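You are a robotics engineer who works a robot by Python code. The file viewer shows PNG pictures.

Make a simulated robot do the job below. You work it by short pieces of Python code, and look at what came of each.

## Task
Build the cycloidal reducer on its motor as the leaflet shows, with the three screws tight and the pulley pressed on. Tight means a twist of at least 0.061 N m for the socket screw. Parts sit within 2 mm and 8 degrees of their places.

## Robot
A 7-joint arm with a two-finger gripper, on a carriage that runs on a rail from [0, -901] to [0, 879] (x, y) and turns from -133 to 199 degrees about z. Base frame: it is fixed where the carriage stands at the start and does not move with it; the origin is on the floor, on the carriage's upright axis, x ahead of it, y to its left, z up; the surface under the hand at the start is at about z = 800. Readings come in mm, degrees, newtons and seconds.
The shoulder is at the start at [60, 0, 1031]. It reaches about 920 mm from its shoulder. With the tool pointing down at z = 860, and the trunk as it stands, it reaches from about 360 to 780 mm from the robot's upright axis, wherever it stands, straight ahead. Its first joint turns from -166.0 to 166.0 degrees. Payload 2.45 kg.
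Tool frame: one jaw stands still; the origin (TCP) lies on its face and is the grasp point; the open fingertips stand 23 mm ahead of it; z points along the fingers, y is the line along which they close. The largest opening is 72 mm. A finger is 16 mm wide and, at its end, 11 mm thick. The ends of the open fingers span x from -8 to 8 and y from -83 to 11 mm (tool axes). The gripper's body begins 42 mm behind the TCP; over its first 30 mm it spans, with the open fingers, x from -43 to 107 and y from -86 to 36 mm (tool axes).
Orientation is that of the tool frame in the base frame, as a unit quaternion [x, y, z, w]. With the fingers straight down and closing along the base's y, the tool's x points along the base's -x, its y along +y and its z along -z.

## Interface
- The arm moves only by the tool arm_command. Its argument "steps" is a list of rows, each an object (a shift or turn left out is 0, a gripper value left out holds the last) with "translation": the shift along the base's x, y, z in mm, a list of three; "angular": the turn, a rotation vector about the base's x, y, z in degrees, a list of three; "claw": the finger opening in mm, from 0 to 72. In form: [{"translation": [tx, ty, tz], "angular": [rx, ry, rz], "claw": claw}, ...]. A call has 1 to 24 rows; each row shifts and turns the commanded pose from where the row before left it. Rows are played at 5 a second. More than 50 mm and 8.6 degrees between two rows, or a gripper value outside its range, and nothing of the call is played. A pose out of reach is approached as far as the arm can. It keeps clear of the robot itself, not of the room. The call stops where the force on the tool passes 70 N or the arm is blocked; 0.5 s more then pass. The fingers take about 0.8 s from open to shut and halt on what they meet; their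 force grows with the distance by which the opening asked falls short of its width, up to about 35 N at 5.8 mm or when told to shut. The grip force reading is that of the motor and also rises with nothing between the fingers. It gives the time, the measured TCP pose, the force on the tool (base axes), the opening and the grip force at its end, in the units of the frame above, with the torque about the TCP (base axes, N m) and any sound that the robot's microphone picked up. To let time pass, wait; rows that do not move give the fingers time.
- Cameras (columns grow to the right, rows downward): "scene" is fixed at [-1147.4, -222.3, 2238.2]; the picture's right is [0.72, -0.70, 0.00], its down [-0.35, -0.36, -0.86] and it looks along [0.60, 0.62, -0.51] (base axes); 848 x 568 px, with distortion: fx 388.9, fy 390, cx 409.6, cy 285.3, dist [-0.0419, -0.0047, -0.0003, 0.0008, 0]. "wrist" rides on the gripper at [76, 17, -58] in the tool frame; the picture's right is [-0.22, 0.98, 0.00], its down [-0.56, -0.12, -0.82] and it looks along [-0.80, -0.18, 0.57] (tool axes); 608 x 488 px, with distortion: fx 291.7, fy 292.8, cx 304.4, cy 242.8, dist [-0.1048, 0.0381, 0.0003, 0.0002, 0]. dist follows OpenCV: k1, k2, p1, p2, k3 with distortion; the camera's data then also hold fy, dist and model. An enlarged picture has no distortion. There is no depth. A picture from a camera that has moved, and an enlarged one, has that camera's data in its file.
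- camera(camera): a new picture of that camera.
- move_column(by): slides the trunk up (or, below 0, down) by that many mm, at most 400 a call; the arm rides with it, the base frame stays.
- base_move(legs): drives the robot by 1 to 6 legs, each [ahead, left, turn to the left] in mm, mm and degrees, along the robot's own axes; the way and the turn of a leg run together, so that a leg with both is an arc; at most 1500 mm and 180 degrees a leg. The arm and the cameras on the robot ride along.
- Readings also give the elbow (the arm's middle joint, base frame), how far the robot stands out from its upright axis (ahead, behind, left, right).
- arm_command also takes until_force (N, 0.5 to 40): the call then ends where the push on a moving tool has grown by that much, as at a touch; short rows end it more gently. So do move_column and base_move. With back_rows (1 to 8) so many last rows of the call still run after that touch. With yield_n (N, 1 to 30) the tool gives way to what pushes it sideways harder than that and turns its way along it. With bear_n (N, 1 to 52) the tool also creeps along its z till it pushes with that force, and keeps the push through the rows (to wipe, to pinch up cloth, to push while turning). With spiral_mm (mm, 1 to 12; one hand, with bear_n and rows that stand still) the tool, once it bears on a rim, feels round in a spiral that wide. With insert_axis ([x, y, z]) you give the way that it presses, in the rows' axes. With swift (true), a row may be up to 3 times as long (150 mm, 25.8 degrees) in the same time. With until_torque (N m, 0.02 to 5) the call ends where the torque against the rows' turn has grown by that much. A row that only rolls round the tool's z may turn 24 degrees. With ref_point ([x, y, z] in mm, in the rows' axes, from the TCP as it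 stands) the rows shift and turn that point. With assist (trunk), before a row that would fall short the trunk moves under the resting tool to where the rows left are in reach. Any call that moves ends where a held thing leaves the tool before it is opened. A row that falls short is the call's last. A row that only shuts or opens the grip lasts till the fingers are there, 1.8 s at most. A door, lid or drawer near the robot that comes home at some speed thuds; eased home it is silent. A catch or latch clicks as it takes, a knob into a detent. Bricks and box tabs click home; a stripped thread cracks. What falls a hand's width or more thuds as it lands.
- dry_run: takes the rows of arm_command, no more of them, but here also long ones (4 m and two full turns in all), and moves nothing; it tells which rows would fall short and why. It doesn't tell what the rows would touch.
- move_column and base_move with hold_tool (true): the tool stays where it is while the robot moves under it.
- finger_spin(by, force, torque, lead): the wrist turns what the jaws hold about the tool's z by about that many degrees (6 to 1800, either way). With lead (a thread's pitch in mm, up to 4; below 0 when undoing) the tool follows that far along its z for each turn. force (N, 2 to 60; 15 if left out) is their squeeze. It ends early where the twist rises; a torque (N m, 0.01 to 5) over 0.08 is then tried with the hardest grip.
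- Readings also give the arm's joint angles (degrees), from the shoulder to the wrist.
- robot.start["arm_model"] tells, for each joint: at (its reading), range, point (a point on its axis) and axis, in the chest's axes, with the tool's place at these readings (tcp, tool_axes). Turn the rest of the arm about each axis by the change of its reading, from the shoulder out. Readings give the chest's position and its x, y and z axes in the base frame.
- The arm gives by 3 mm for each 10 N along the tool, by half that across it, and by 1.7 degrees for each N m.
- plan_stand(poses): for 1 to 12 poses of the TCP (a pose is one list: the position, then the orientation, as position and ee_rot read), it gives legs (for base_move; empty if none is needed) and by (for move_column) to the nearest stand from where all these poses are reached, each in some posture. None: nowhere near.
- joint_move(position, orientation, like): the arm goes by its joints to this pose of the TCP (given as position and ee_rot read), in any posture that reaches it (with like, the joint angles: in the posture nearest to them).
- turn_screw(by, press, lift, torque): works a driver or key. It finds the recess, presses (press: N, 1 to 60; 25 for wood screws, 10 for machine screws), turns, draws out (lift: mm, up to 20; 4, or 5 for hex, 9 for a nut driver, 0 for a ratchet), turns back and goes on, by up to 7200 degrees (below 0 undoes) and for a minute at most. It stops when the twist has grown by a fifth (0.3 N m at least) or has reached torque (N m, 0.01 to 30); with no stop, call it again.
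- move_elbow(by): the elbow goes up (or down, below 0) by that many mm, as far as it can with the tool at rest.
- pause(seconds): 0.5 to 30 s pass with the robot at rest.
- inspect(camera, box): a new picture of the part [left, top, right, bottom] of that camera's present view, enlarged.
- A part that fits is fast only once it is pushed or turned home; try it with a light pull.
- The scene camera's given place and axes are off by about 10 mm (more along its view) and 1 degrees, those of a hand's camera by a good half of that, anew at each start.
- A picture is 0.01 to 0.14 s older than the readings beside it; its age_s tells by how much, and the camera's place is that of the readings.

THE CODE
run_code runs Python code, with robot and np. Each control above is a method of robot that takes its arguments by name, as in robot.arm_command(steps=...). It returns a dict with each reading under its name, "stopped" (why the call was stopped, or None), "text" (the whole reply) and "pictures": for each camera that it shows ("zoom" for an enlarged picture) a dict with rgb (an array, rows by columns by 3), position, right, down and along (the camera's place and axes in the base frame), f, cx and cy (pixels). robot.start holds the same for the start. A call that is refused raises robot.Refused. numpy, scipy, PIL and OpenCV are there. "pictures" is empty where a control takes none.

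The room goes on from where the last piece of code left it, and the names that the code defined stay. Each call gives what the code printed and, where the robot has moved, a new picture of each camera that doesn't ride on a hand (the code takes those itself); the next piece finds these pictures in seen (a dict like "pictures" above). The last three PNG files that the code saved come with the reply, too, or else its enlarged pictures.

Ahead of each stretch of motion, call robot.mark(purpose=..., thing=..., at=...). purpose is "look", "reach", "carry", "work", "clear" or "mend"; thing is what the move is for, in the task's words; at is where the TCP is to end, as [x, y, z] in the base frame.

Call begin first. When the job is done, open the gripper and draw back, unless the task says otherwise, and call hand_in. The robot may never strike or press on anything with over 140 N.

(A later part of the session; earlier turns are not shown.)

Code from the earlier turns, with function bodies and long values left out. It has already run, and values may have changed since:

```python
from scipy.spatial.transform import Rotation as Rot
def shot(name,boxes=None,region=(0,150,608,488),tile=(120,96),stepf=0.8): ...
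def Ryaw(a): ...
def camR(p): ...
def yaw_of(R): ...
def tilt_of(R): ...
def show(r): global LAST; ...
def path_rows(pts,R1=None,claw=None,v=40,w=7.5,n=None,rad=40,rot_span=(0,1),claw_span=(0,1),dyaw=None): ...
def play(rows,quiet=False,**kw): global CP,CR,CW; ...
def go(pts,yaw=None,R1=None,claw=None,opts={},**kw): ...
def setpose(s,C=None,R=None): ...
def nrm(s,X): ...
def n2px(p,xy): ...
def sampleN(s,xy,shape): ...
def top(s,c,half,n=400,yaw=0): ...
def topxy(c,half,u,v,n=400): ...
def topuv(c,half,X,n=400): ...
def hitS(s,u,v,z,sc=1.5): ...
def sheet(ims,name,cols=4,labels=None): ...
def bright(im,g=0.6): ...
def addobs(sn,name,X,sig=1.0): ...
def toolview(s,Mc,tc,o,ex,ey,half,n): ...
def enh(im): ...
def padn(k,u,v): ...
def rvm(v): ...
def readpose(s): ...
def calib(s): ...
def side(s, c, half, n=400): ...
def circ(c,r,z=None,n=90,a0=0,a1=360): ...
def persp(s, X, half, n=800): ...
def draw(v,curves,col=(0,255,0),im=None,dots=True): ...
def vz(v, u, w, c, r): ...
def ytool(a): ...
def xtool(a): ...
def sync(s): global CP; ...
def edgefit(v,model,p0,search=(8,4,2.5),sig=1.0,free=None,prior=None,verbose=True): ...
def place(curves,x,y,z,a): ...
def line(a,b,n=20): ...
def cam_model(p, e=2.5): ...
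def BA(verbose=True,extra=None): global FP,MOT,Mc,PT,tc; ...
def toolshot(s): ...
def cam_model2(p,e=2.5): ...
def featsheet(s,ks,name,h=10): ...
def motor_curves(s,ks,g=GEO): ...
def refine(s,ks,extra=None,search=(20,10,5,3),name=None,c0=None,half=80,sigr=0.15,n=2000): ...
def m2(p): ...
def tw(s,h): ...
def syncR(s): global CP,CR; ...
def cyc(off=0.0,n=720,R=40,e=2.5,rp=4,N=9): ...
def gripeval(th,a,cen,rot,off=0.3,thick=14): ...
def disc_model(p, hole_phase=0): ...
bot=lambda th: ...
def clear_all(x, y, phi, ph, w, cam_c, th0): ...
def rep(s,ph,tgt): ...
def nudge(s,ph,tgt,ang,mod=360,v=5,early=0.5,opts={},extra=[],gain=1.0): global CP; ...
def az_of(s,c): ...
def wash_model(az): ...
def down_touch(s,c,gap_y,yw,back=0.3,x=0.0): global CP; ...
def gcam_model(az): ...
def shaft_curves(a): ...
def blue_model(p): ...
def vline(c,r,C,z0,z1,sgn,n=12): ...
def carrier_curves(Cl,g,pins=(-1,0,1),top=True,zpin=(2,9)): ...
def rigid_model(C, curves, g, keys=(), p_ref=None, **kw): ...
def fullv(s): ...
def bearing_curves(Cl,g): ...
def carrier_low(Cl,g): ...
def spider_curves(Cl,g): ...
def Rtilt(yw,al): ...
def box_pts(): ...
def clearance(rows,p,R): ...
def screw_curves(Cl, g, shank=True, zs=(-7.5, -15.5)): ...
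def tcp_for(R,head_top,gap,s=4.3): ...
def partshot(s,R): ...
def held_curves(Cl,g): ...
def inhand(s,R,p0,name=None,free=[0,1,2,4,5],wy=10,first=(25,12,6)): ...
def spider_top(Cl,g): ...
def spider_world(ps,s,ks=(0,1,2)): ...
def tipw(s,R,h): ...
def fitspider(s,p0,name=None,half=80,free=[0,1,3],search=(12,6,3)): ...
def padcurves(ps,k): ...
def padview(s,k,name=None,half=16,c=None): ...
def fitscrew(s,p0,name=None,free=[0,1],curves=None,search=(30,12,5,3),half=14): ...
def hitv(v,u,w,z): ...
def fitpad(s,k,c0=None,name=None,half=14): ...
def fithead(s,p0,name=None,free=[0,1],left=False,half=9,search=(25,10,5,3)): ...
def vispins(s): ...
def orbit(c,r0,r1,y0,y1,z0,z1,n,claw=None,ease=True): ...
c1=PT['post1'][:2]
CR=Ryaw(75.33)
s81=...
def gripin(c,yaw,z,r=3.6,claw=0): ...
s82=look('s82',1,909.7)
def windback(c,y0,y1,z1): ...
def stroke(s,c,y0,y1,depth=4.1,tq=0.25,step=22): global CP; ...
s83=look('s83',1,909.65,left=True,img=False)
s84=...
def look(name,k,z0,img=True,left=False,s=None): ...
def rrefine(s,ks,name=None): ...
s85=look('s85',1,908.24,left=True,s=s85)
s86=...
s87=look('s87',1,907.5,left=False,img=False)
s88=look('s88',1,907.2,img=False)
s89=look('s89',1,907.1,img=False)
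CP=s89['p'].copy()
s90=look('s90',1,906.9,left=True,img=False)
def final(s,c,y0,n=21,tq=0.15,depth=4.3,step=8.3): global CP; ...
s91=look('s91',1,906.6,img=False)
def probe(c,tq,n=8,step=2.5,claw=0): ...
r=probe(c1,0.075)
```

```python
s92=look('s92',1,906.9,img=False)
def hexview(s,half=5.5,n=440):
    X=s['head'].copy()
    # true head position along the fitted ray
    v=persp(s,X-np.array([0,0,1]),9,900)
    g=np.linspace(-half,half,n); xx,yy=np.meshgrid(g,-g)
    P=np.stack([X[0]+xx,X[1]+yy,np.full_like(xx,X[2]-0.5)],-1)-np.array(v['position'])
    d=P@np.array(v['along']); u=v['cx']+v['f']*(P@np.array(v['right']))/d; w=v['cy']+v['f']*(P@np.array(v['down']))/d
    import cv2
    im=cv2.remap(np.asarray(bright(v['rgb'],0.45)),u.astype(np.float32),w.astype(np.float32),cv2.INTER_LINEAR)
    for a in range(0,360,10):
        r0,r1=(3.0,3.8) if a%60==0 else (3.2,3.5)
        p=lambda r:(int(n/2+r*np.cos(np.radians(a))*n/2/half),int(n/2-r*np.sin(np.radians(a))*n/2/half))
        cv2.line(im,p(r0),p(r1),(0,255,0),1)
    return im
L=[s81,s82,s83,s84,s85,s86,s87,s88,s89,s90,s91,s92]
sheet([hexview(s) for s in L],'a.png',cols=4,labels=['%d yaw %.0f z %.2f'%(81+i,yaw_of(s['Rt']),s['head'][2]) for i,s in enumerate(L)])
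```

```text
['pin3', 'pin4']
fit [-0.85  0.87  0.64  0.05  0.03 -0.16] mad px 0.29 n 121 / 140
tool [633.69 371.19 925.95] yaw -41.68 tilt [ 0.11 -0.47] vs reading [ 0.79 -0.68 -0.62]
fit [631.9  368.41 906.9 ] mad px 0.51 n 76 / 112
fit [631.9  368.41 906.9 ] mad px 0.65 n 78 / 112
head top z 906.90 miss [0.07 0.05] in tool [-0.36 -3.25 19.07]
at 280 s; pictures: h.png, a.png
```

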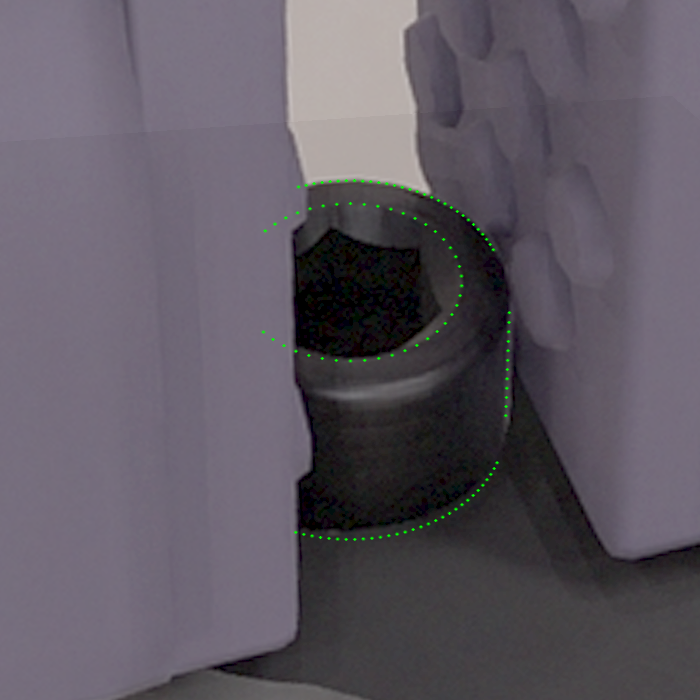

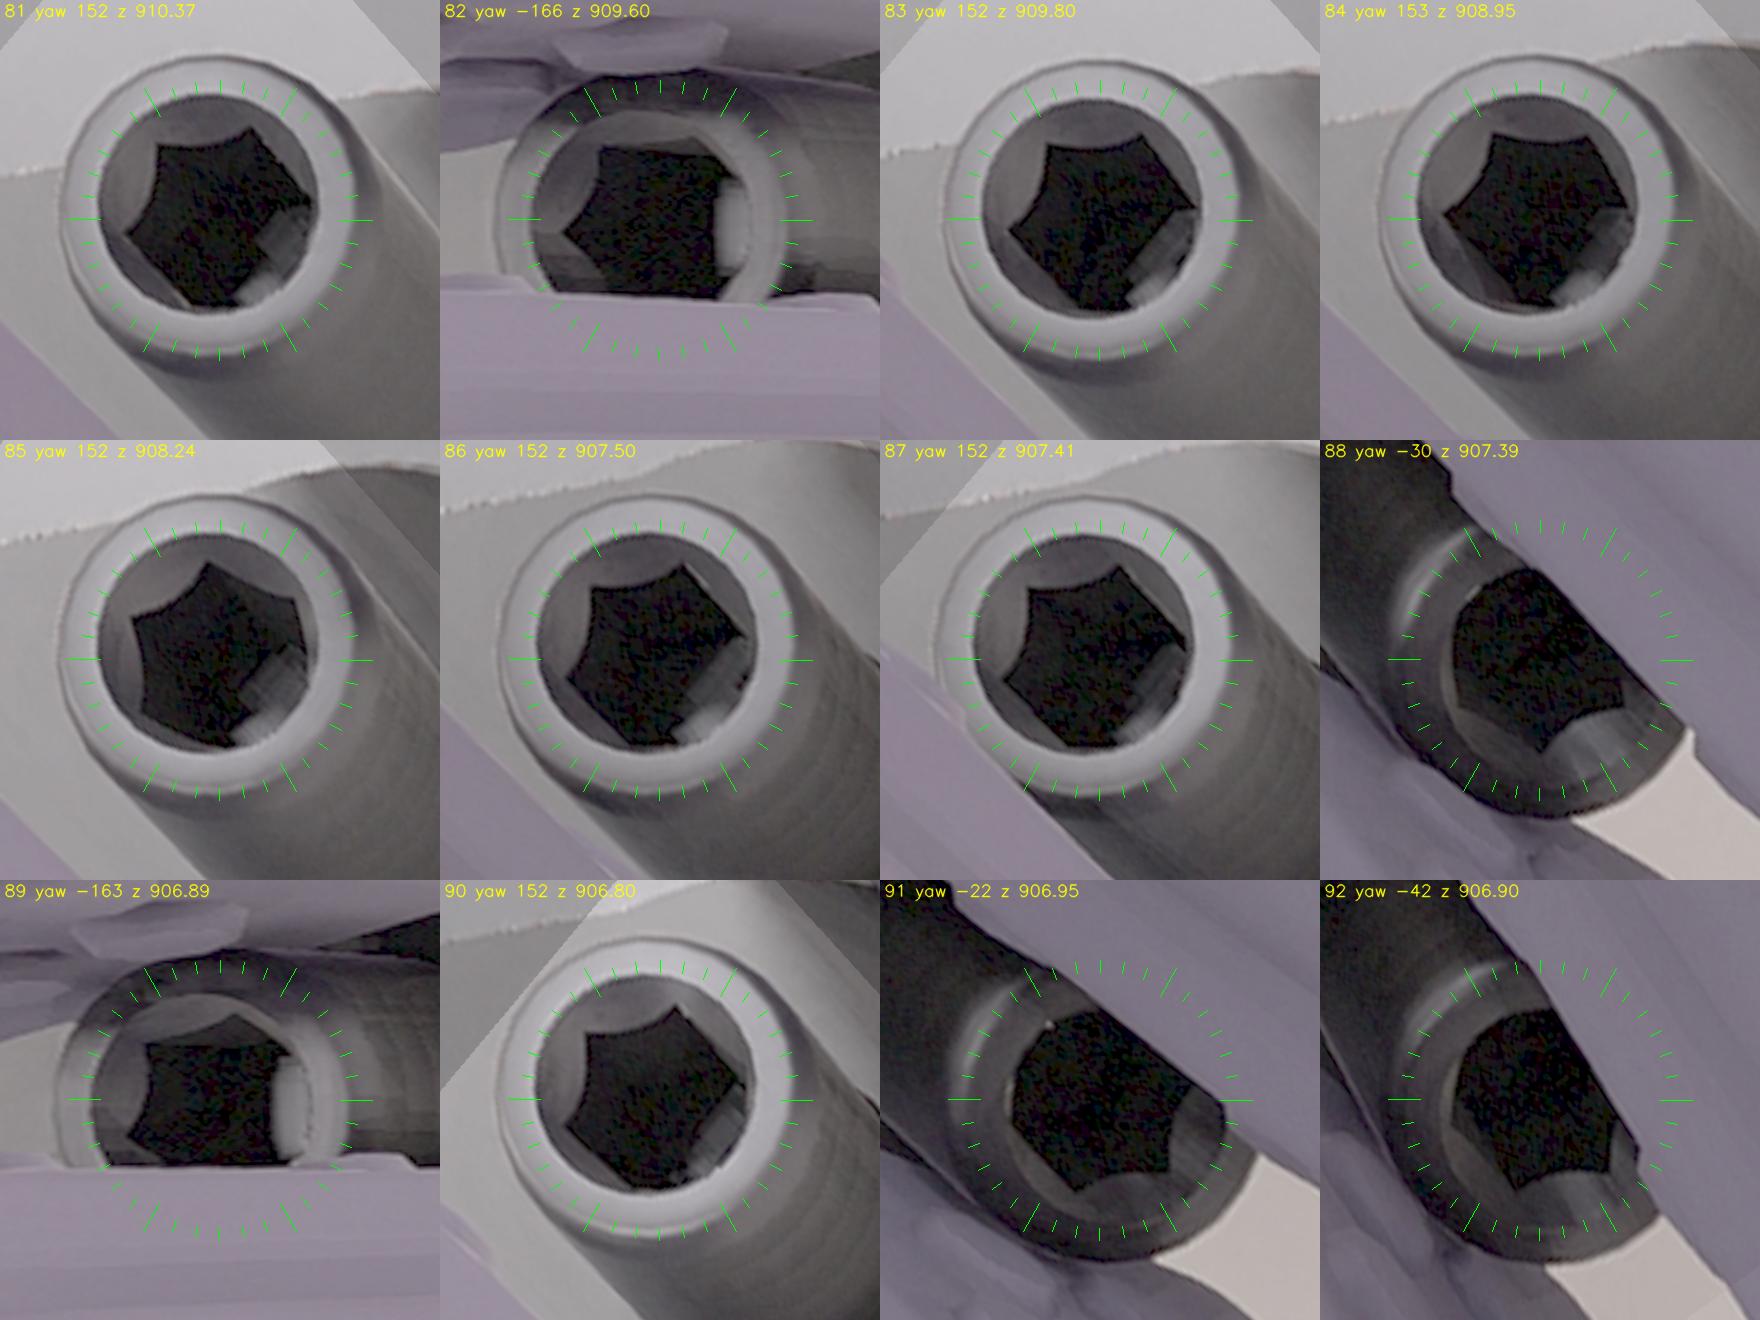

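```python
r=probe(c1,0.05,n=6,step=2.5)
print(r['text'])
```

```text
t 282.2 pos [633.6, 372.2, 926.9] yaw -50.42 tilt [ 0.12 -0.56] F [0.7, -0.8, 0.7] T [0.02, 0.0, 0.01] w 7.9 gf 34.9 | cmd [633.6 372.2 926.9] -57.30
STOPPED: stopped in row 4: the torque grew by the amount asked; the commanded pose is now the measured one
  > joints allow a turn about the tool's z of: [240.0, -230.0]
  > stopped in row 4: the torque grew by the amount asked; the commanded pose is now the measured one
time: 282.2
position: [633.6, 372.2, 926.9]
ee_rot: [0.426, 0.905, -0.004, 0.003]
contact_force: [0.7, -0.8, 0.7]
torque: [0.02, 0.0, 0.01]
width: 7.9
gripper_force: 34.9
joint angles: [-6.7, 44.7, -14.8, 88.4, -2.0, 56.6, 22.3]
elbow: [373.2, 428.9, 1295.6]
joints allow a turn about the tool's z of: [240.0, -230.0]
trunk travel left (down, up): [-514.0, 76.0]
robot x, y, heading: [0.9, 403.3, -0.3]
stands out: [694.0, 228.0, 687.0, 1515.0]
chest position: [0.1, 403.8, 1030.9]
chest axes: [[1.0, -0.0069, 0.0], [0.0069, 1.0, 0.0001], [0.0, -0.0001, 1.0]]
stopped in row 4: the torque grew by the amount asked; the commanded pose is now the measured one
at 282 s; pictures: scene
```

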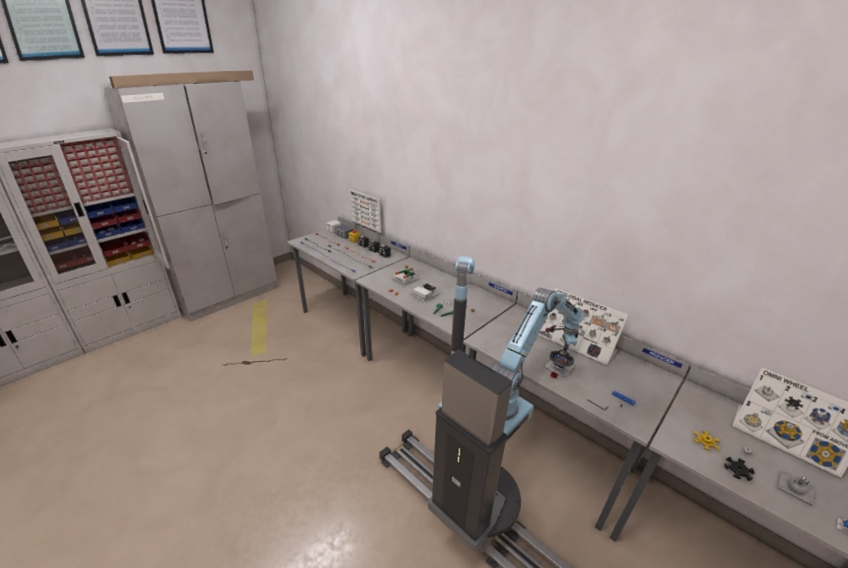

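```python
CR=Ryaw(-50.5)
s93=look('s93',1,906.9,img=False)
CP=s93['p'].copy()
y0=-50.5
rows=orbit(c1,3.6,3.6,y0,y0-5*8.4,CP[2],CP[2]-0.5,5,claw=0)
r=play(rows,until_torque=0.075)
print(r['text'])
s94=look('s94',1,906.9,img=False)
L=[s91,s92,s93,s94]
sheet([hexview(s) for s in L],'a.png',cols=4,labels=['%d yaw %.0f z %.2f'%(91+i,yaw_of(s['Rt']),s['head'][2]) for i,s in enumerate(L)])
```

```text
['pin1', 'pin3', 'pin4', 'pin7']
fit [-0.83  0.68  2.39 -0.01 -0.01 -0.03] mad px 0.39 n 249 / 280
tool [633.91 371.09 925.86] yaw -50.41 tilt [ 0.02 -0.54] vs reading [ 0.83 -0.66 -0.9 ]
fit [631.88 368.43 906.9 ] mad px 0.74 n 84 / 112
fit [631.89 368.4  906.86] mad px 0.61 n 82 / 112
head top z 906.86 miss [0.07 0.03] in tool [-0.63 -3.24 19.02]
t 283.0 pos [633.8, 372.0, 926.9] yaw -53.39 tilt [-0.   -0.51] F [-0.9, 0.9, 0.1] T [0.08, 0.04, 0.01] w 7.9 gf 34.6 | cmd [633.8 372.  926.9] -92.50
STOPPED: stopped in row 2: the torque grew by the amount asked; the commanded pose is now the measured one
  > joints allow a turn about the tool's z of: [240.0, -230.0]
  > stopped in row 2: the torque grew by the amount asked; the commanded pose is now the measured one
time: 283.0
position: [633.8, 372.0, 926.9]
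ee_rot: [0.449, 0.893, -0.004, 0.002]
contact_force: [-0.9, 0.9, 0.1]
torque: [0.08, 0.04, 0.01]
width: 7.9
gripper_force: 34.6
joint angles: [-7.1, 44.9, -15.5, 88.3, -1.3, 56.9, 24.5]
elbow: [373.1, 426.1, 1291.5]
joints allow a turn about the tool's z of: [240.0, -230.0]
trunk travel left (down, up): [-514.0, 76.0]
robot x, y, heading: [0.9, 403.3, -0.3]
stands out: [695.0, 228.0, 687.0, 1515.0]
chest position: [0.1, 404.0, 1030.9]
chest axes: [[1.0, -0.0068, 0.0001], [0.0068, 1.0, -0.0002], [-0.0001, 0.0002, 1.0]]
stopped in row 2: the torque grew by the amount asked; the commanded pose is now the measured one
['pin1', 'pin3', 'pin4', 'pin7']
fit [ 0.1   0.34  0.71 -0.1   0.06 -0.05] mad px 0.42 n 244 / 280
tool [634.12 370.88 925.91] yaw -53.38 tilt [ 0.02 -0.41] vs reading [ 1.16 -0.36 -0.63]
fit [631.91 368.38 906.9 ] mad px 0.70 n 75 / 112
fit [631.92 368.39 906.91] mad px 0.72 n 78 / 112
head top z 906.91 miss [0.07 0.03] in tool [-0.54 -3.26 19.02]
at 283 s; pictures: scene, h.png, a.png
```

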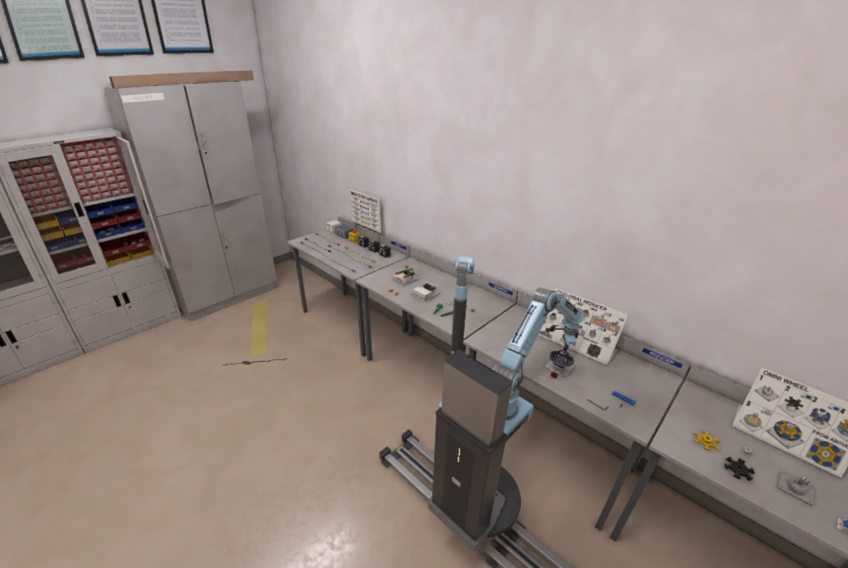

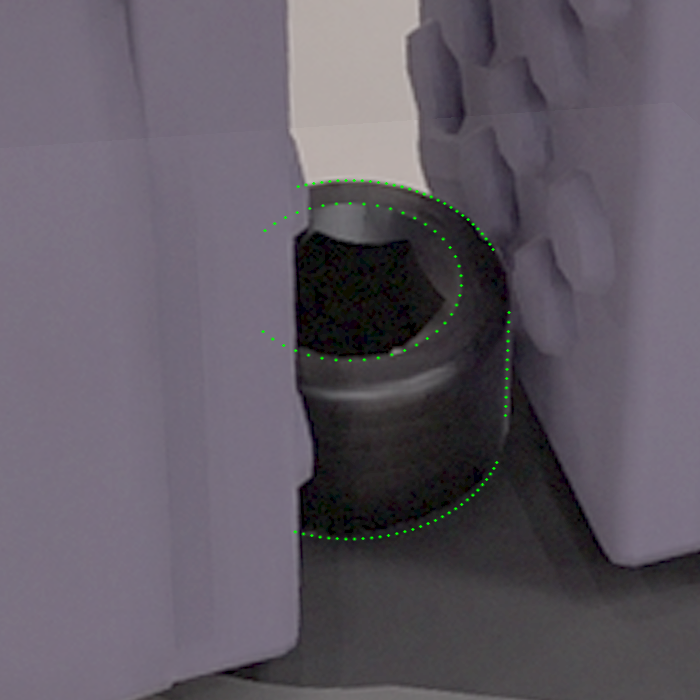

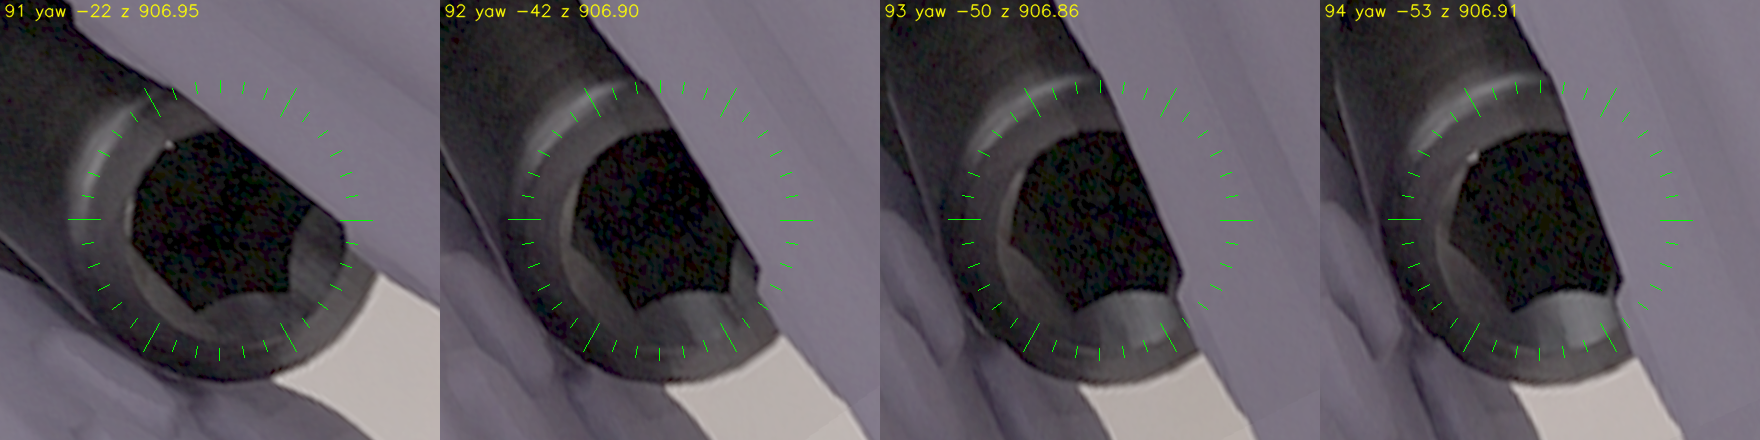

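```python
def orbit2(c,y0,steps,z0,dz=0,r=3.6,claw=0):
    rows=[];y=y0;z=z0
    for st in steps:
        rows+=orbit(c,r,r,y,y-st,z,z+dz/len(steps),1,claw=claw); y-=st; z+=dz/len(steps)
    return rows
CR=Ryaw(-53.5); CP=s94['p'].copy()
r=play(orbit2(c1,-53.5,[6,12,18,23,23,23],CP[2],-0.5),swift=True,until_torque=0.13)
print(r['text'])
s95=look('s95',1,906.9,img=False)
L=[s93,s94,s95]
sheet([hexview(s) for s in L],'a.png',cols=4,labels=['%d yaw %.0f z %.2f'%(93+i,yaw_of(s['Rt']),s['head'][2]) for i,s in enumerate(L)])
```

```text
t 285.6 pos [634.3, 365.2, 925.2] yaw -158.55 tilt [-0.09 -0.13] F [3.3, -2.0, 1.0] T [-0.09, -0.09, 0.03] w 7.9 gf 34.9 | cmd [632.55 365.39 925.41] -158.50
  > joints allow a turn about the tool's z of: [140.0, -340.0]
time: 285.6
position: [634.3, 365.2, 925.2]
ee_rot: [0.982, 0.186, -0.001, 0.001]
contact_force: [3.3, -2.0, 1.0]
torque: [-0.09, -0.09, 0.03]
width: 7.9
gripper_force: 34.9
joint angles: [-22.8, 51.9, -44.4, 88.4, 22.8, 66.9, 106.1]
elbow: [379.5, 507.7, 1258.0]
joints allow a turn about the tool's z of: [140.0, -340.0]
trunk travel left (down, up): [-514.0, 76.0]
robot x, y, heading: [0.9, 403.3, -0.3]
stands out: [740.0, 228.0, 687.0, 1515.0]
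chest position: [0.3, 403.7, 1030.9]
chest axes: [[1.0, -0.0069, -0.0002], [0.0069, 1.0, 0.0002], [0.0002, -0.0002, 1.0]]
['pin0', 'pin1']
fit [-0.19 -0.   -1.78 -0.05 -0.1   0.  ] mad px 0.30 n 113 / 140
tool [633.05 364.99 925.51] yaw -158.51 tilt [-0.17  0.01] vs reading [ 0.26 -0.03  0.19]
fit [632.05 368.15 906.9 ] mad px 0.78 n 87 / 112
fit [631.86 368.15 906.71] mad px 0.66 n 86 / 112
head top z 906.71 miss [ 0.03 -0.24] in tool [ 0.15 -3.56 18.8 ]
at 286 s; pictures: scene, h.png, a.png
```

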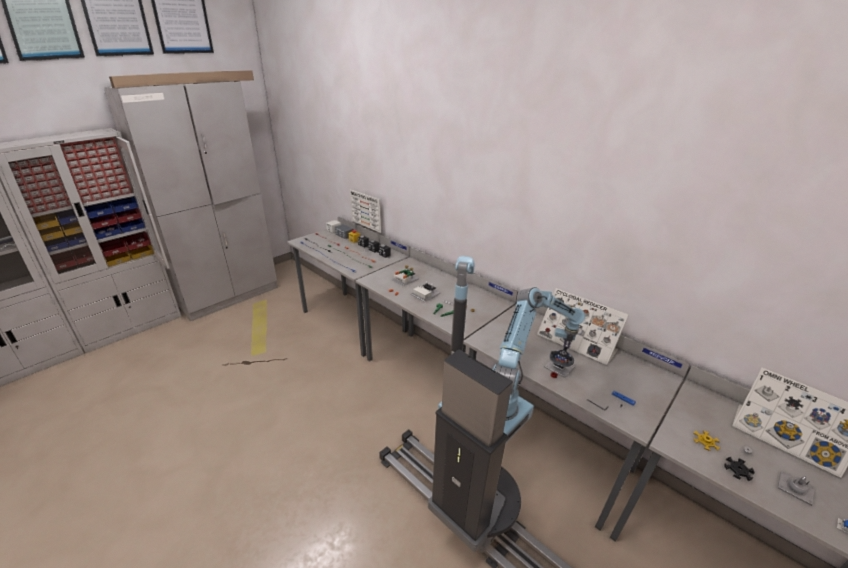

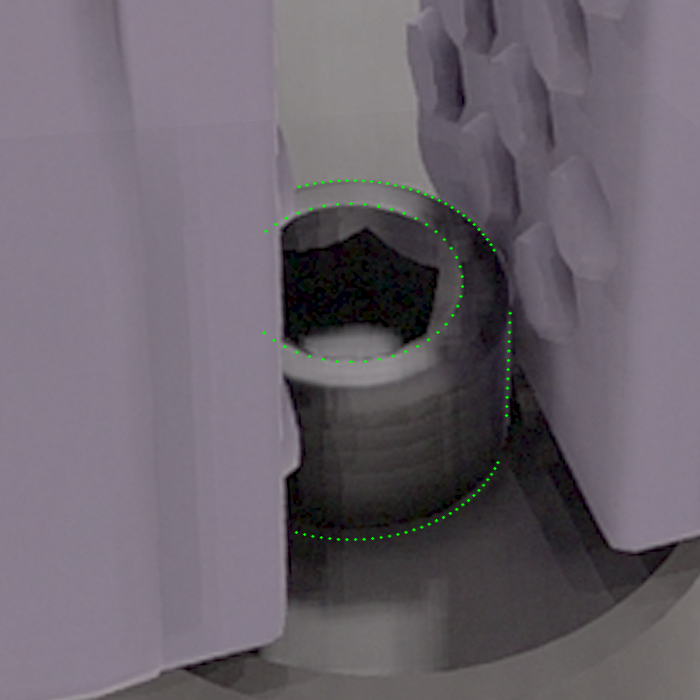

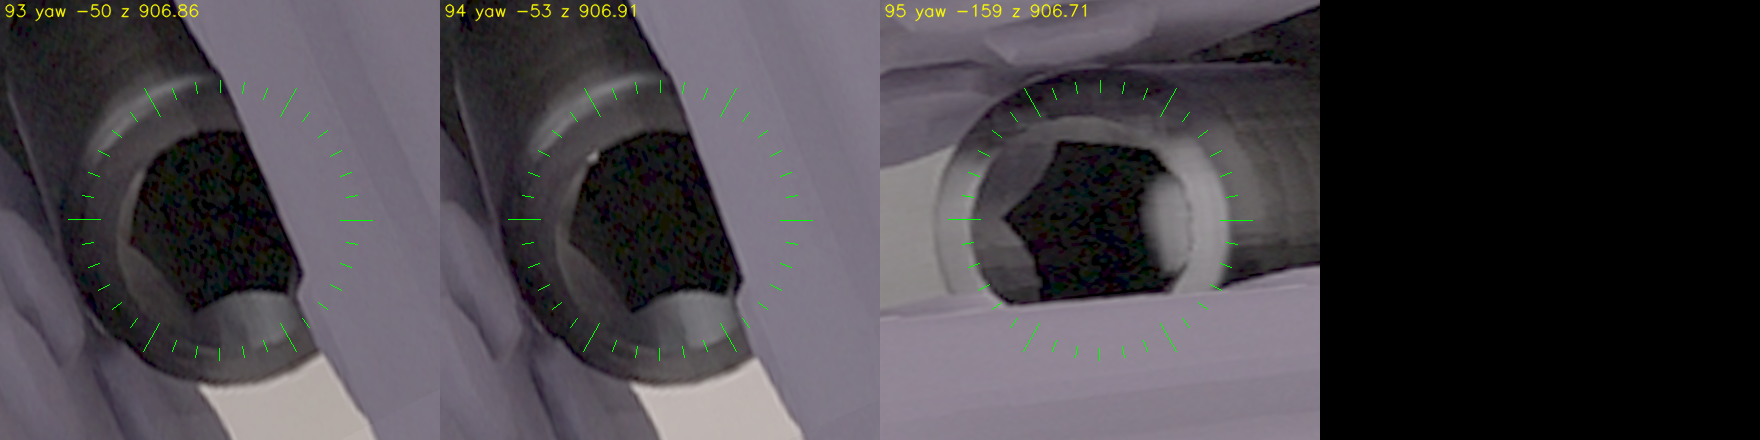

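```python
def tz(r):
    F=np.array(r['contact_force']);T=np.array(r['torque'])
    R=Rot.from_quat(r['ee_rot']).as_matrix(); rr=R@np.array([0,-3.6,21])/1000
    return round(float(T[2]-np.cross(rr,F)[2]),3)
r=play(orbit2(c1,-158.5,[1.0],CP[2]));print(tz(r))
for i in range(3):
    q=robot.pause(seconds=0.5); print(tz(q),q['time'],yaw_of(Rot.from_quat(q['ee_rot']).as_matrix()))
```

```text
t 286.0 pos [634.4, 365.2, 925.2] yaw -159.13 tilt [-0.56 -0.1 ] F [4.1, -2.8, -0.3] T [-0.07, -0.12, 0.06] w 7.9 gf 34.8 | cmd [632.49 365.37 925.41] -159.50
  > joints allow a turn about the tool's z of: [140.0, -340.0]
0.069
0.088 286.5 -159.3805634846038
0.009 287.0 -159.3805634846038
0.008 287.5 -159.3805634846038
at 288 s; pictures: scene
```

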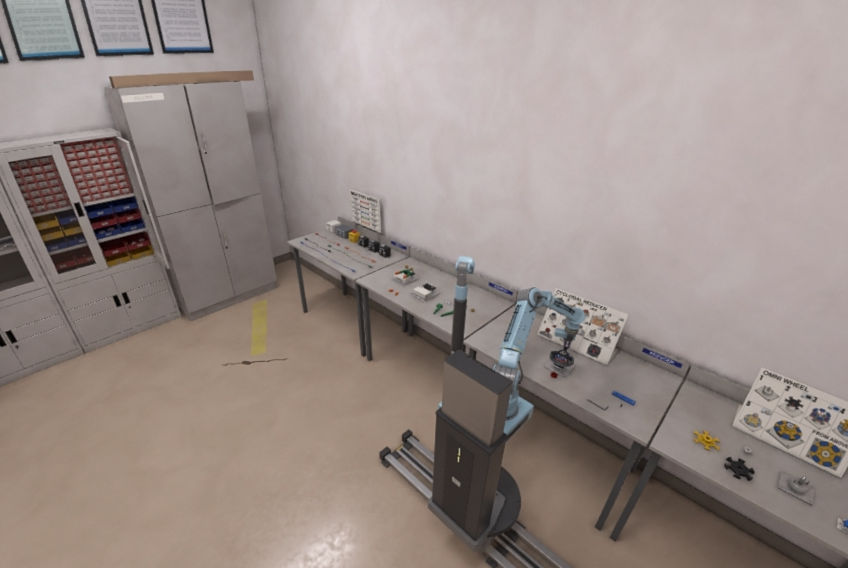

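```python
vals=[]
for i in range(4):
    r=play(orbit2(c1,yaw_of(CR),[2.0],CP[2]),quiet=True);vals.append((tz(r),r['torque'][2],r['time']))
print(vals)
s96=look('s96',1,906.7,img=False)
L=[s95,s96]
sheet([hexview(s) for s in L],'a.png',cols=4,labels=['%d yaw %.0f z %.2f'%(95+i,yaw_of(s['Rt']),s['head'][2]) for i,s in enumerate(L)])
```

```text
t 288.1 pos [634.2, 365.1, 925.2] yaw -161.36 tilt [-0.73  0.23] F [1.6, -0.8, 0.1] T [-0.08, -0.06, -0.02] w 7.9 gf 35.1 | cmd [632.37 365.33 925.41] -161.50
  > joints allow a turn about the tool's z of: [130.0, -340.0]
t 288.5 pos [633.9, 365.1, 925.2] yaw -163.21 tilt [-0.34 -0.05] F [4.1, -3.3, 0.6] T [-0.02, -0.06, -0.02] w 7.9 gf 35.7 | cmd [632.25 365.29 925.41] -163.50
  > joints allow a turn about the tool's z of: [130.0, -340.0]
t 289.0 pos [632.0, 365.3, 926.1] yaw -165.52 tilt [-0.58  0.04] F [3.9, -3.8, 0.1] T [-0.06, -0.11, 0.01] w 7.9 gf 34.9 | cmd [632.13 365.26 925.41] -165.50
  > joints allow a turn about the tool's z of: [130.0, -350.0]
t 289.5 pos [631.8, 365.3, 926.1] yaw -167.37 tilt [-0.46 -0.05] F [3.9, -3.6, 1.9] T [-0.11, -0.11, 0.0] w 7.9 gf 34.3 | cmd [632.01 365.23 925.41] -167.50
  > joints allow a turn about the tool's z of: [130.0, -350.0]
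[(-0.016, -0.02, 288.1), (-0.01, -0.02, 288.5), (0.019, 0.01, 289.0), (0.01, 0.0, 289.5)]
['pin0', 'pin1']
fit [ 0.31 -0.44  0.23 -0.02 -0.08 -0.14] mad px 0.39 n 116 / 140
tool [632.13 364.81 925.58] yaw -167.20 tilt [-0.45  0.01] vs reading [ 1.03 -0.74 -0.31]
fit [631.69 368.13 906.7 ] mad px 0.88 n 89 / 112
fit [631.82 368.11 906.83] mad px 0.76 n 85 / 112
head top z 906.83 miss [-0.01 -0.24] in tool [ 0.64 -3.5  18.75]
at 290 s; pictures: scene, h.png, a.png
```

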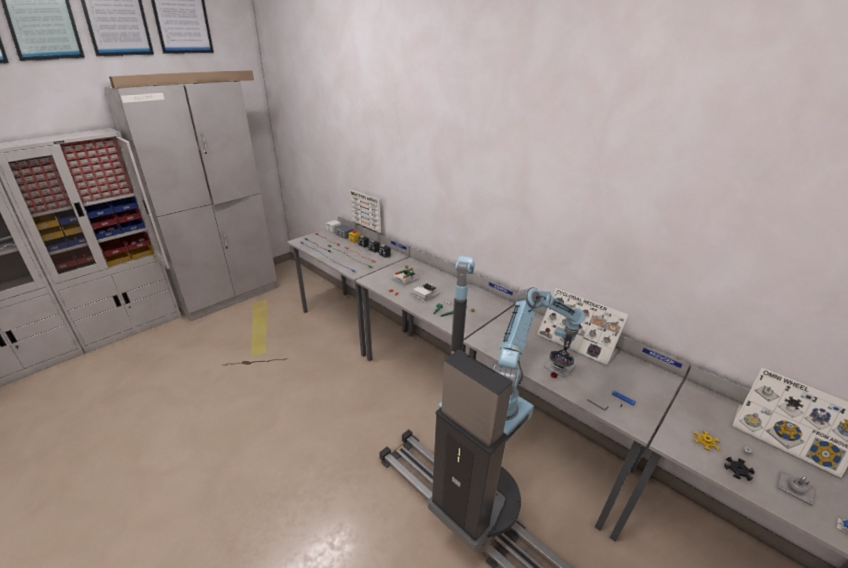

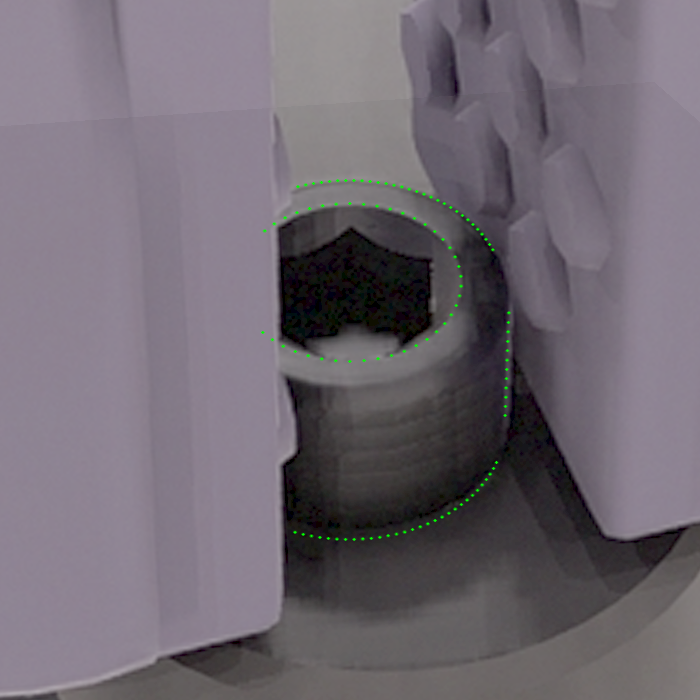

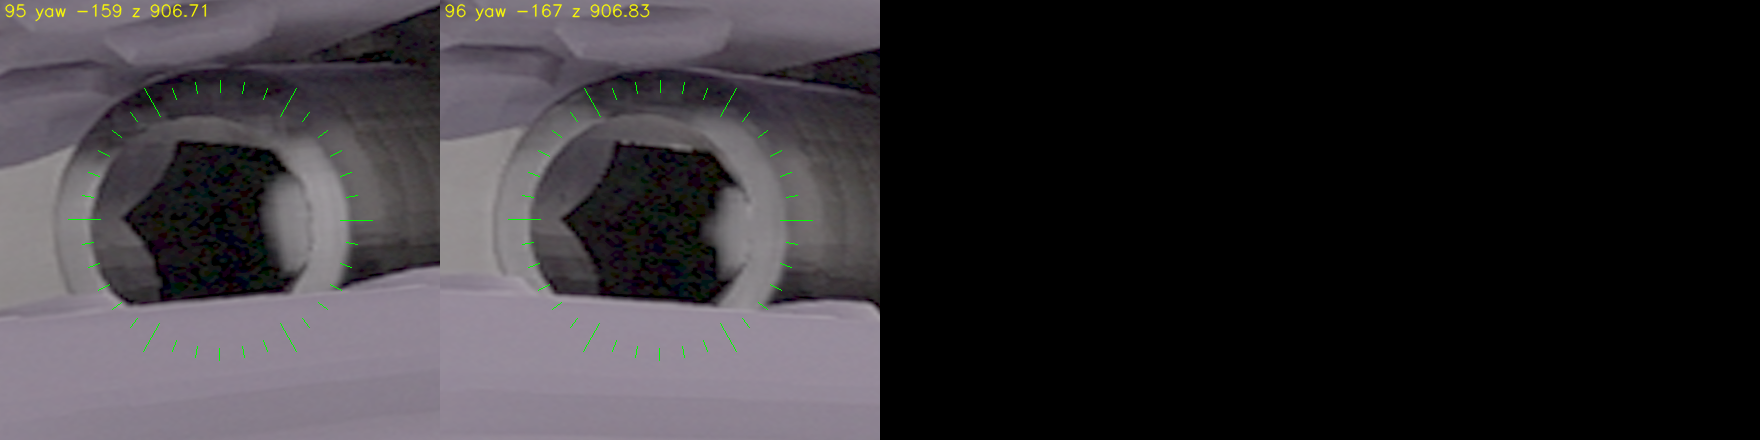

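```python
r=robot.finger_spin(by=45,force=35,torque=0.09)
print(r['text'])
show(r)
CP=np.array(r['position'])
s97=look('s97',1,906.7,img=False,left=False)
L=[s95,s96,s97]
sheet([hexview(s) for s in L],'a.png',cols=4,labels=['%d yaw %.0f z %.2f'%(95+i,yaw_of(s['Rt']),s['head'][2]) for i,s in enumerate(L)])
```

```text
time: 300.4
position: [632.7, 363.9, 925.5]
ee_rot: [0.996, -0.089, -0.004, -0.002]
contact_force: [-0.2, -1.3, -0.3]
mean force: [-0.05, -1.36, 0.13]
torque: [-0.03, 0.03, 0.03]
width: 13.5
gripper_force: 0.0
joint angles: [-26.6, 55.7, -52.9, 88.2, 28.3, 72.7, 130.8]
elbow: [387.9, 527.6, 1239.4]
trunk travel left (down, up): [-514.0, 76.0]
robot x, y, heading: [0.9, 403.3, -0.3]
stands out: [737.0, 228.0, 687.0, 1515.0]
chest position: [0.1, 403.7, 1030.9]
chest axes: [[1.0, -0.0069, 0.0], [0.0069, 1.0, 0.0001], [0.0, -0.0001, 1.0]]
fingers rolled: 10.0
strokes: 2
stopped: the twist at the wrist rose to the torque asked for
t 300.4 pos [632.7, 363.9, 925.5] yaw 169.79 tilt [-0.44  0.27] F [-0.2, -1.3, -0.3] T [-0.03, 0.03, 0.03] w 13.5 gf 0.0 | cmd [632.01 365.23 925.41] -167.50
STOPPED: the twist at the wrist rose to the torque asked for
  > mean force: [-0.05, -1.36, 0.13]
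  > fingers rolled: 10.0
  > strokes: 2
  > stopped: the twist at the wrist rose to the torque asked for
['pin0', 'pin1']
fit [-0.41  0.05 -0.36 -0.01 -0.03 -0.07] mad px 0.32 n 111 / 140
tool [632.35 364.39 925.94] yaw 169.85 tilt [-0.45  0.23] vs reading [0.42 0.01 0.34]
fit [631.66 368.33 906.7 ] mad px 1.06 n 87 / 112
fit [631.78 368.26 906.84] mad px 1.15 n 92 / 112
head top z 906.84 miss [-0.04 -0.09] in tool [-1.05 -3.77 19.12]
at 300 s; pictures: scene, h.png, a.png
```

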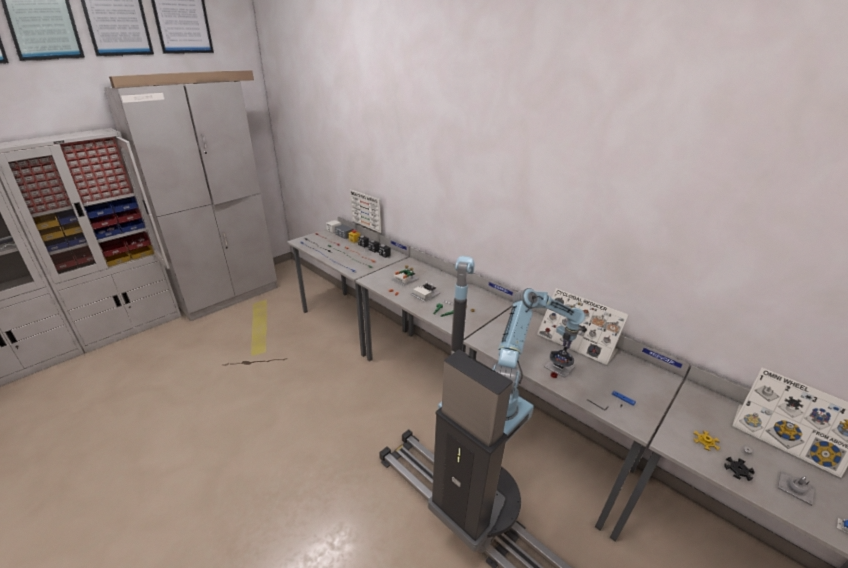

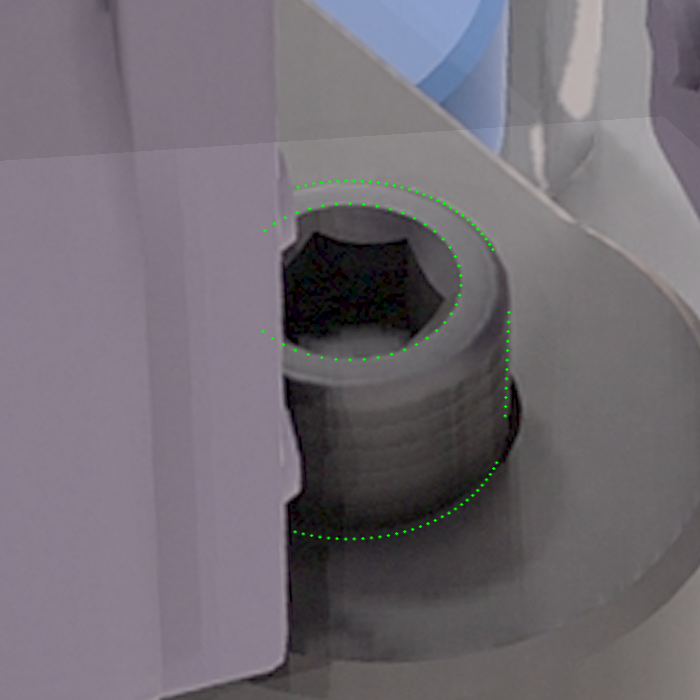

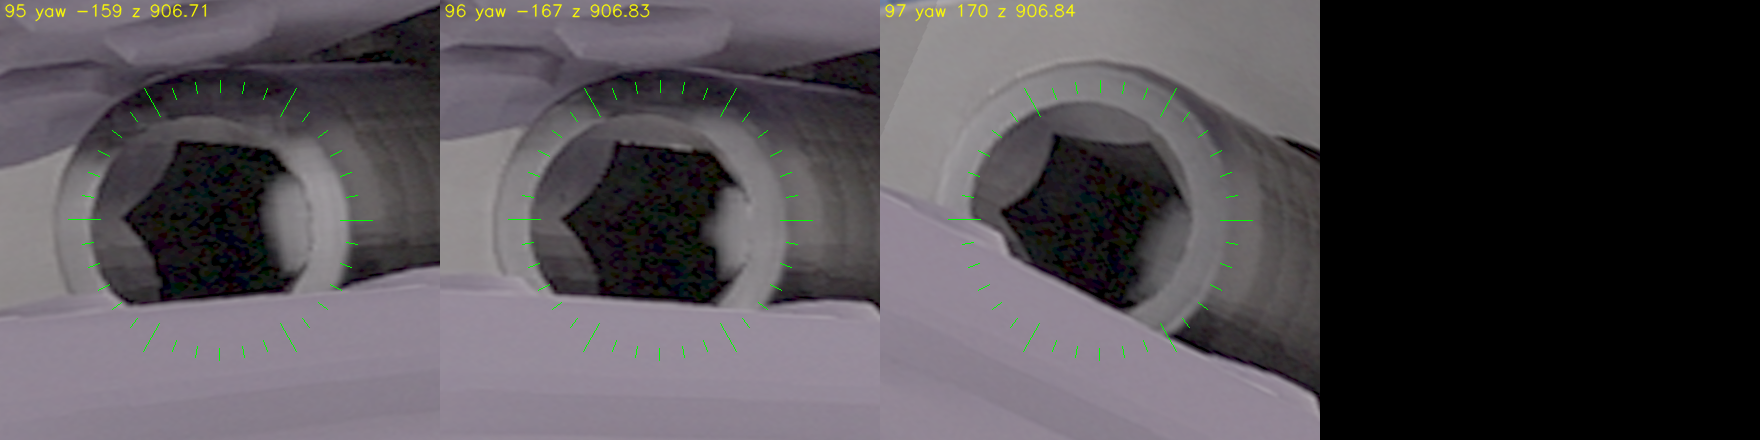

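```python
CP=s97['p'].copy(); CR=Ryaw(169.8)
RC=Ryaw(0)
pC0=np.array([518.6,6.7,817.6])
tC=tcp_for(RC,pC0+np.array([0,0,16]),3.0);print(tC)
robot.mark(purpose='clear',thing='screw',at=[632,363,950])
p0=CP.copy()
rows0=[dict(translation=[float(x) for x in 1.5*ytool(169.8)+np.array([0,0,2])],claw=17)]
CPs=CP.copy(); CP=CP+np.array(rows0[0]['translation'])
rows=path_rows([CP+np.array([0,0,30]),np.array([590,230,955]),np.array([tC[0]+3,tC[1]+10,885]),tC],dyaw=190.2,claw=17,v=30,w=14,rad=25,rot_span=(0.08,0.92))
CP=CPs
rows=rows0+rows
A=np.array([r_.get('angular',[0,0,0]) for r_ in rows]);T=np.array([r_['translation'] for r_ in rows])
print(len(rows),A.sum(0),np.abs(A).max(),CP+T.sum(0),np.linalg.norm(T,axis=1).round(0))
print(clearance(rows,CP,CR))
print(robot.dry_run(steps=rows)['text'])
```

```text
[518.6   13.76 852.3 ]
code15:39: RuntimeWarning: invalid value encountered in divide
  if dyaw is not None and np.sign(rv[2])!=np.sign(dyaw): rv=rv-rv/np.linalg.norm(rv)*2*np.pi
60 [nan nan nan] nan [518.59  13.76 852.29] [2. 1. 4. 7. 7. 7. 7. 7. 7. 7. 7. 7. 7. 7. 7. 7. 7. 7. 7. 7. 7. 7. 7. 7.
 7. 7. 7. 7. 7. 7. 7. 7. 7. 7. 7. 7. 7. 7. 7. 7. 7. 7. 7. 7. 7. 7. 7. 7.
 7. 7. 7. 7. 7. 7. 7. 7. 7. 7. 4. 1.]
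[0.0, nan, nan, nan, nan, nan, nan, nan, nan, nan, nan, nan, nan, nan, nan, nan, nan, nan, nan, nan, nan, nan, nan, nan, nan, nan, nan, nan, nan, nan, nan, nan, nan, nan, nan, nan, nan, nan, nan, nan, nan, nan, nan, nan, nan, nan, nan, nan, nan, nan, nan, nan, nan, nan, nan, nan, nan, nan, nan, nan]
Traceback (most recent call last):
  File "code147", line 15, in <module>
    print(robot.dry_run(steps=rows)['text'])
          ~~~~~~~~~~~~~^^^^^^^^^^^^
Refused: the rows must be a list of 1 to 24 entries
at 300 s; pictures: none, as the robot has not moved
```

```python
CP=CPs+np.array(rows0[0]['translation'])
rows=path_rows([CP+np.array([0,0,30]),np.array([590,230,955]),np.array([tC[0]+3,tC[1]+10,885]),tC],R1=RC,dyaw=190.2,claw=17,v=32,w=15,rad=25,rot_span=(0.08,0.92))
CP=CPs.copy()
rows=rows0+rows
A=np.array([r_.get('angular',[0,0,0]) for r_ in rows]);T=np.array([r_['translation'] for r_ in rows])
print(len(rows),A.sum(0),A[:,2].round(0),CP+T.sum(0),np.linalg.norm(T,axis=1).round(0))
print(clearance(rows,CP,CR)); print((CP+np.cumsum(T,0)).round(0)[:6])
if len(rows)<=24: print(robot.dry_run(steps=rows)['text'])
```

```text
19 [  0.    0.  190.2] [ 0.  0.  0.  8. 15. 15. 15. 15. 15. 15. 15. 15. 15. 15. 15. 15.  8.  0.
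  0.] [518.6   13.76 852.3 ] [ 2.  5. 16. 26. 27. 27. 27. 27. 27. 27. 27. 27. 27. 27. 27. 27. 26. 16.
  5.]
[0.0, 0.0, 14.7, 23.4, 19.2, 22.2, 22.6, 41.1, 69.4, 70.7, 66.1, 72.6, 100.3, 142.6, 189.7, 222.5, 236.5, 242.4, 244.0]
[[632. 363. 928.]
 [632. 363. 933.]
 [631. 359. 949.]
 [624. 336. 957.]
 [616. 311. 957.]
 [607. 285. 956.]]
every row is in reach
at 300 s; pictures: scene
```

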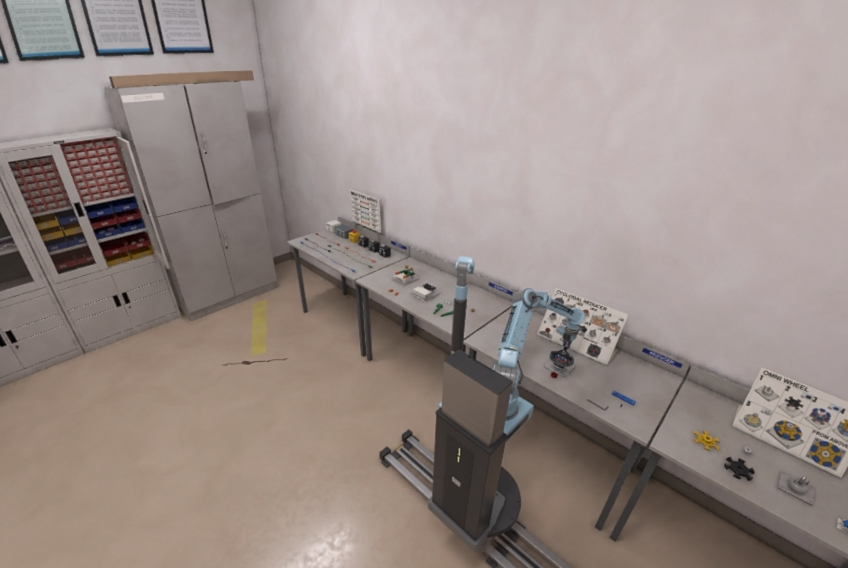

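```python
r=play(rows[:3])
robot.mark(purpose='reach',thing='screw',at=[518.6,12,836.5])
r=play(rows[3:],swift=True) if False else None
```

```text
t 301.5 pos [630.0, 359.2, 947.7] yaw 169.79 tilt [-0.44  0.27] F [0.1, 0.1, -0.2] T [0.0, 0.0, 0.01] w 16.9 gf 0.1 | cmd [630.9  359.19 948.68] 169.80
  > joints allow a turn about the tool's z of: [110.0, -360.0]
at 301 s; pictures: scene
```

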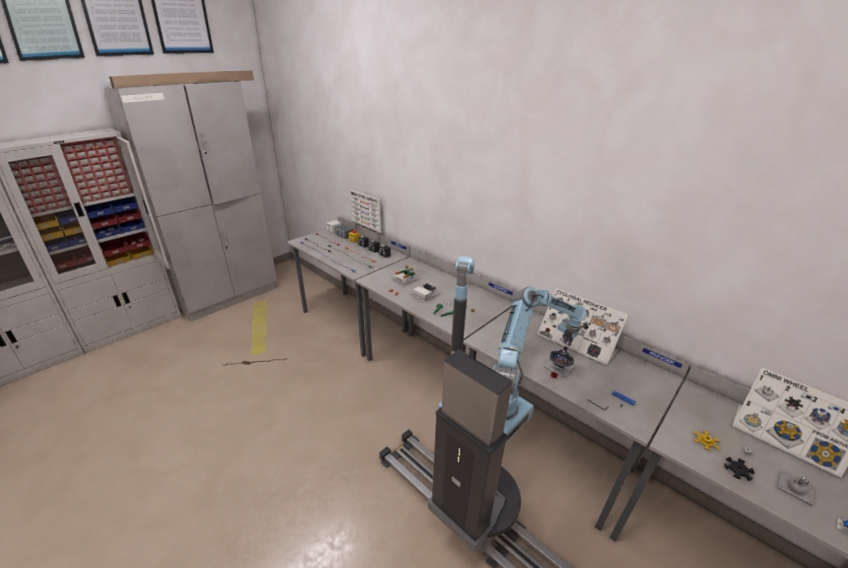

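```python
s98=calib(shot('s98'))
ks=vispins(s98);print(ks);rrefine(s98,ks,name='r.png')
for k in (0,1,2): fitpad(s98,k)
r=play(rows[3:],swift=True)
s99=calib(shot('s99'))
pC=fitscrew(s99,[*pC0,0,0,0],'a.png',search=(50,20,8,3))
print(s99['p'],s99['Rt'].T@(pC[:3]-s99['p']))
```

```text
['pin0', 'pin1', 'pin2', 'pin4', 'pin5']
fit [-0.96  1.42 -0.53  0.08 -0.02 -0.08] mad px 0.38 n 274 / 350
tool [629.93 359.84 948.35] yaw 169.92 tilt [-0.43  0.14] vs reading [0.97 0.03 0.51]
fit [559.37 307.72 902.19] mad px 1.21 n 107 / 120
pad 0 [559.37 307.72] [0.51 0.59]
fit [632.15 369.07 902.19] mad px 1.40 n 108 / 120
pad 1 [632.15 369.07] [0.32 0.71]
fit [542.17 401.58 902.19] mad px 0.49 n 37 / 120
pad 2 [542.17 401.58] [-0.15  0.63]
t 305.0 pos [518.8, 14.5, 851.3] yaw -0.11 tilt [0.46 0.11] F [0.0, 0.6, -0.1] T [0.01, 0.0, -0.03] w 16.9 gf 0.1 | cmd [518.6   13.76 852.3 ] 0.00
  > joints allow a turn about the tool's z of: [320.0, -140.0]
fit [518.88   6.53 817.6    0.     0.     0.  ] mad px 0.75 n 134 / 144
[518.48  13.72 851.66] [-0.14 -7.24 34.05]
at 305 s; pictures: scene, r.png, a.png
```

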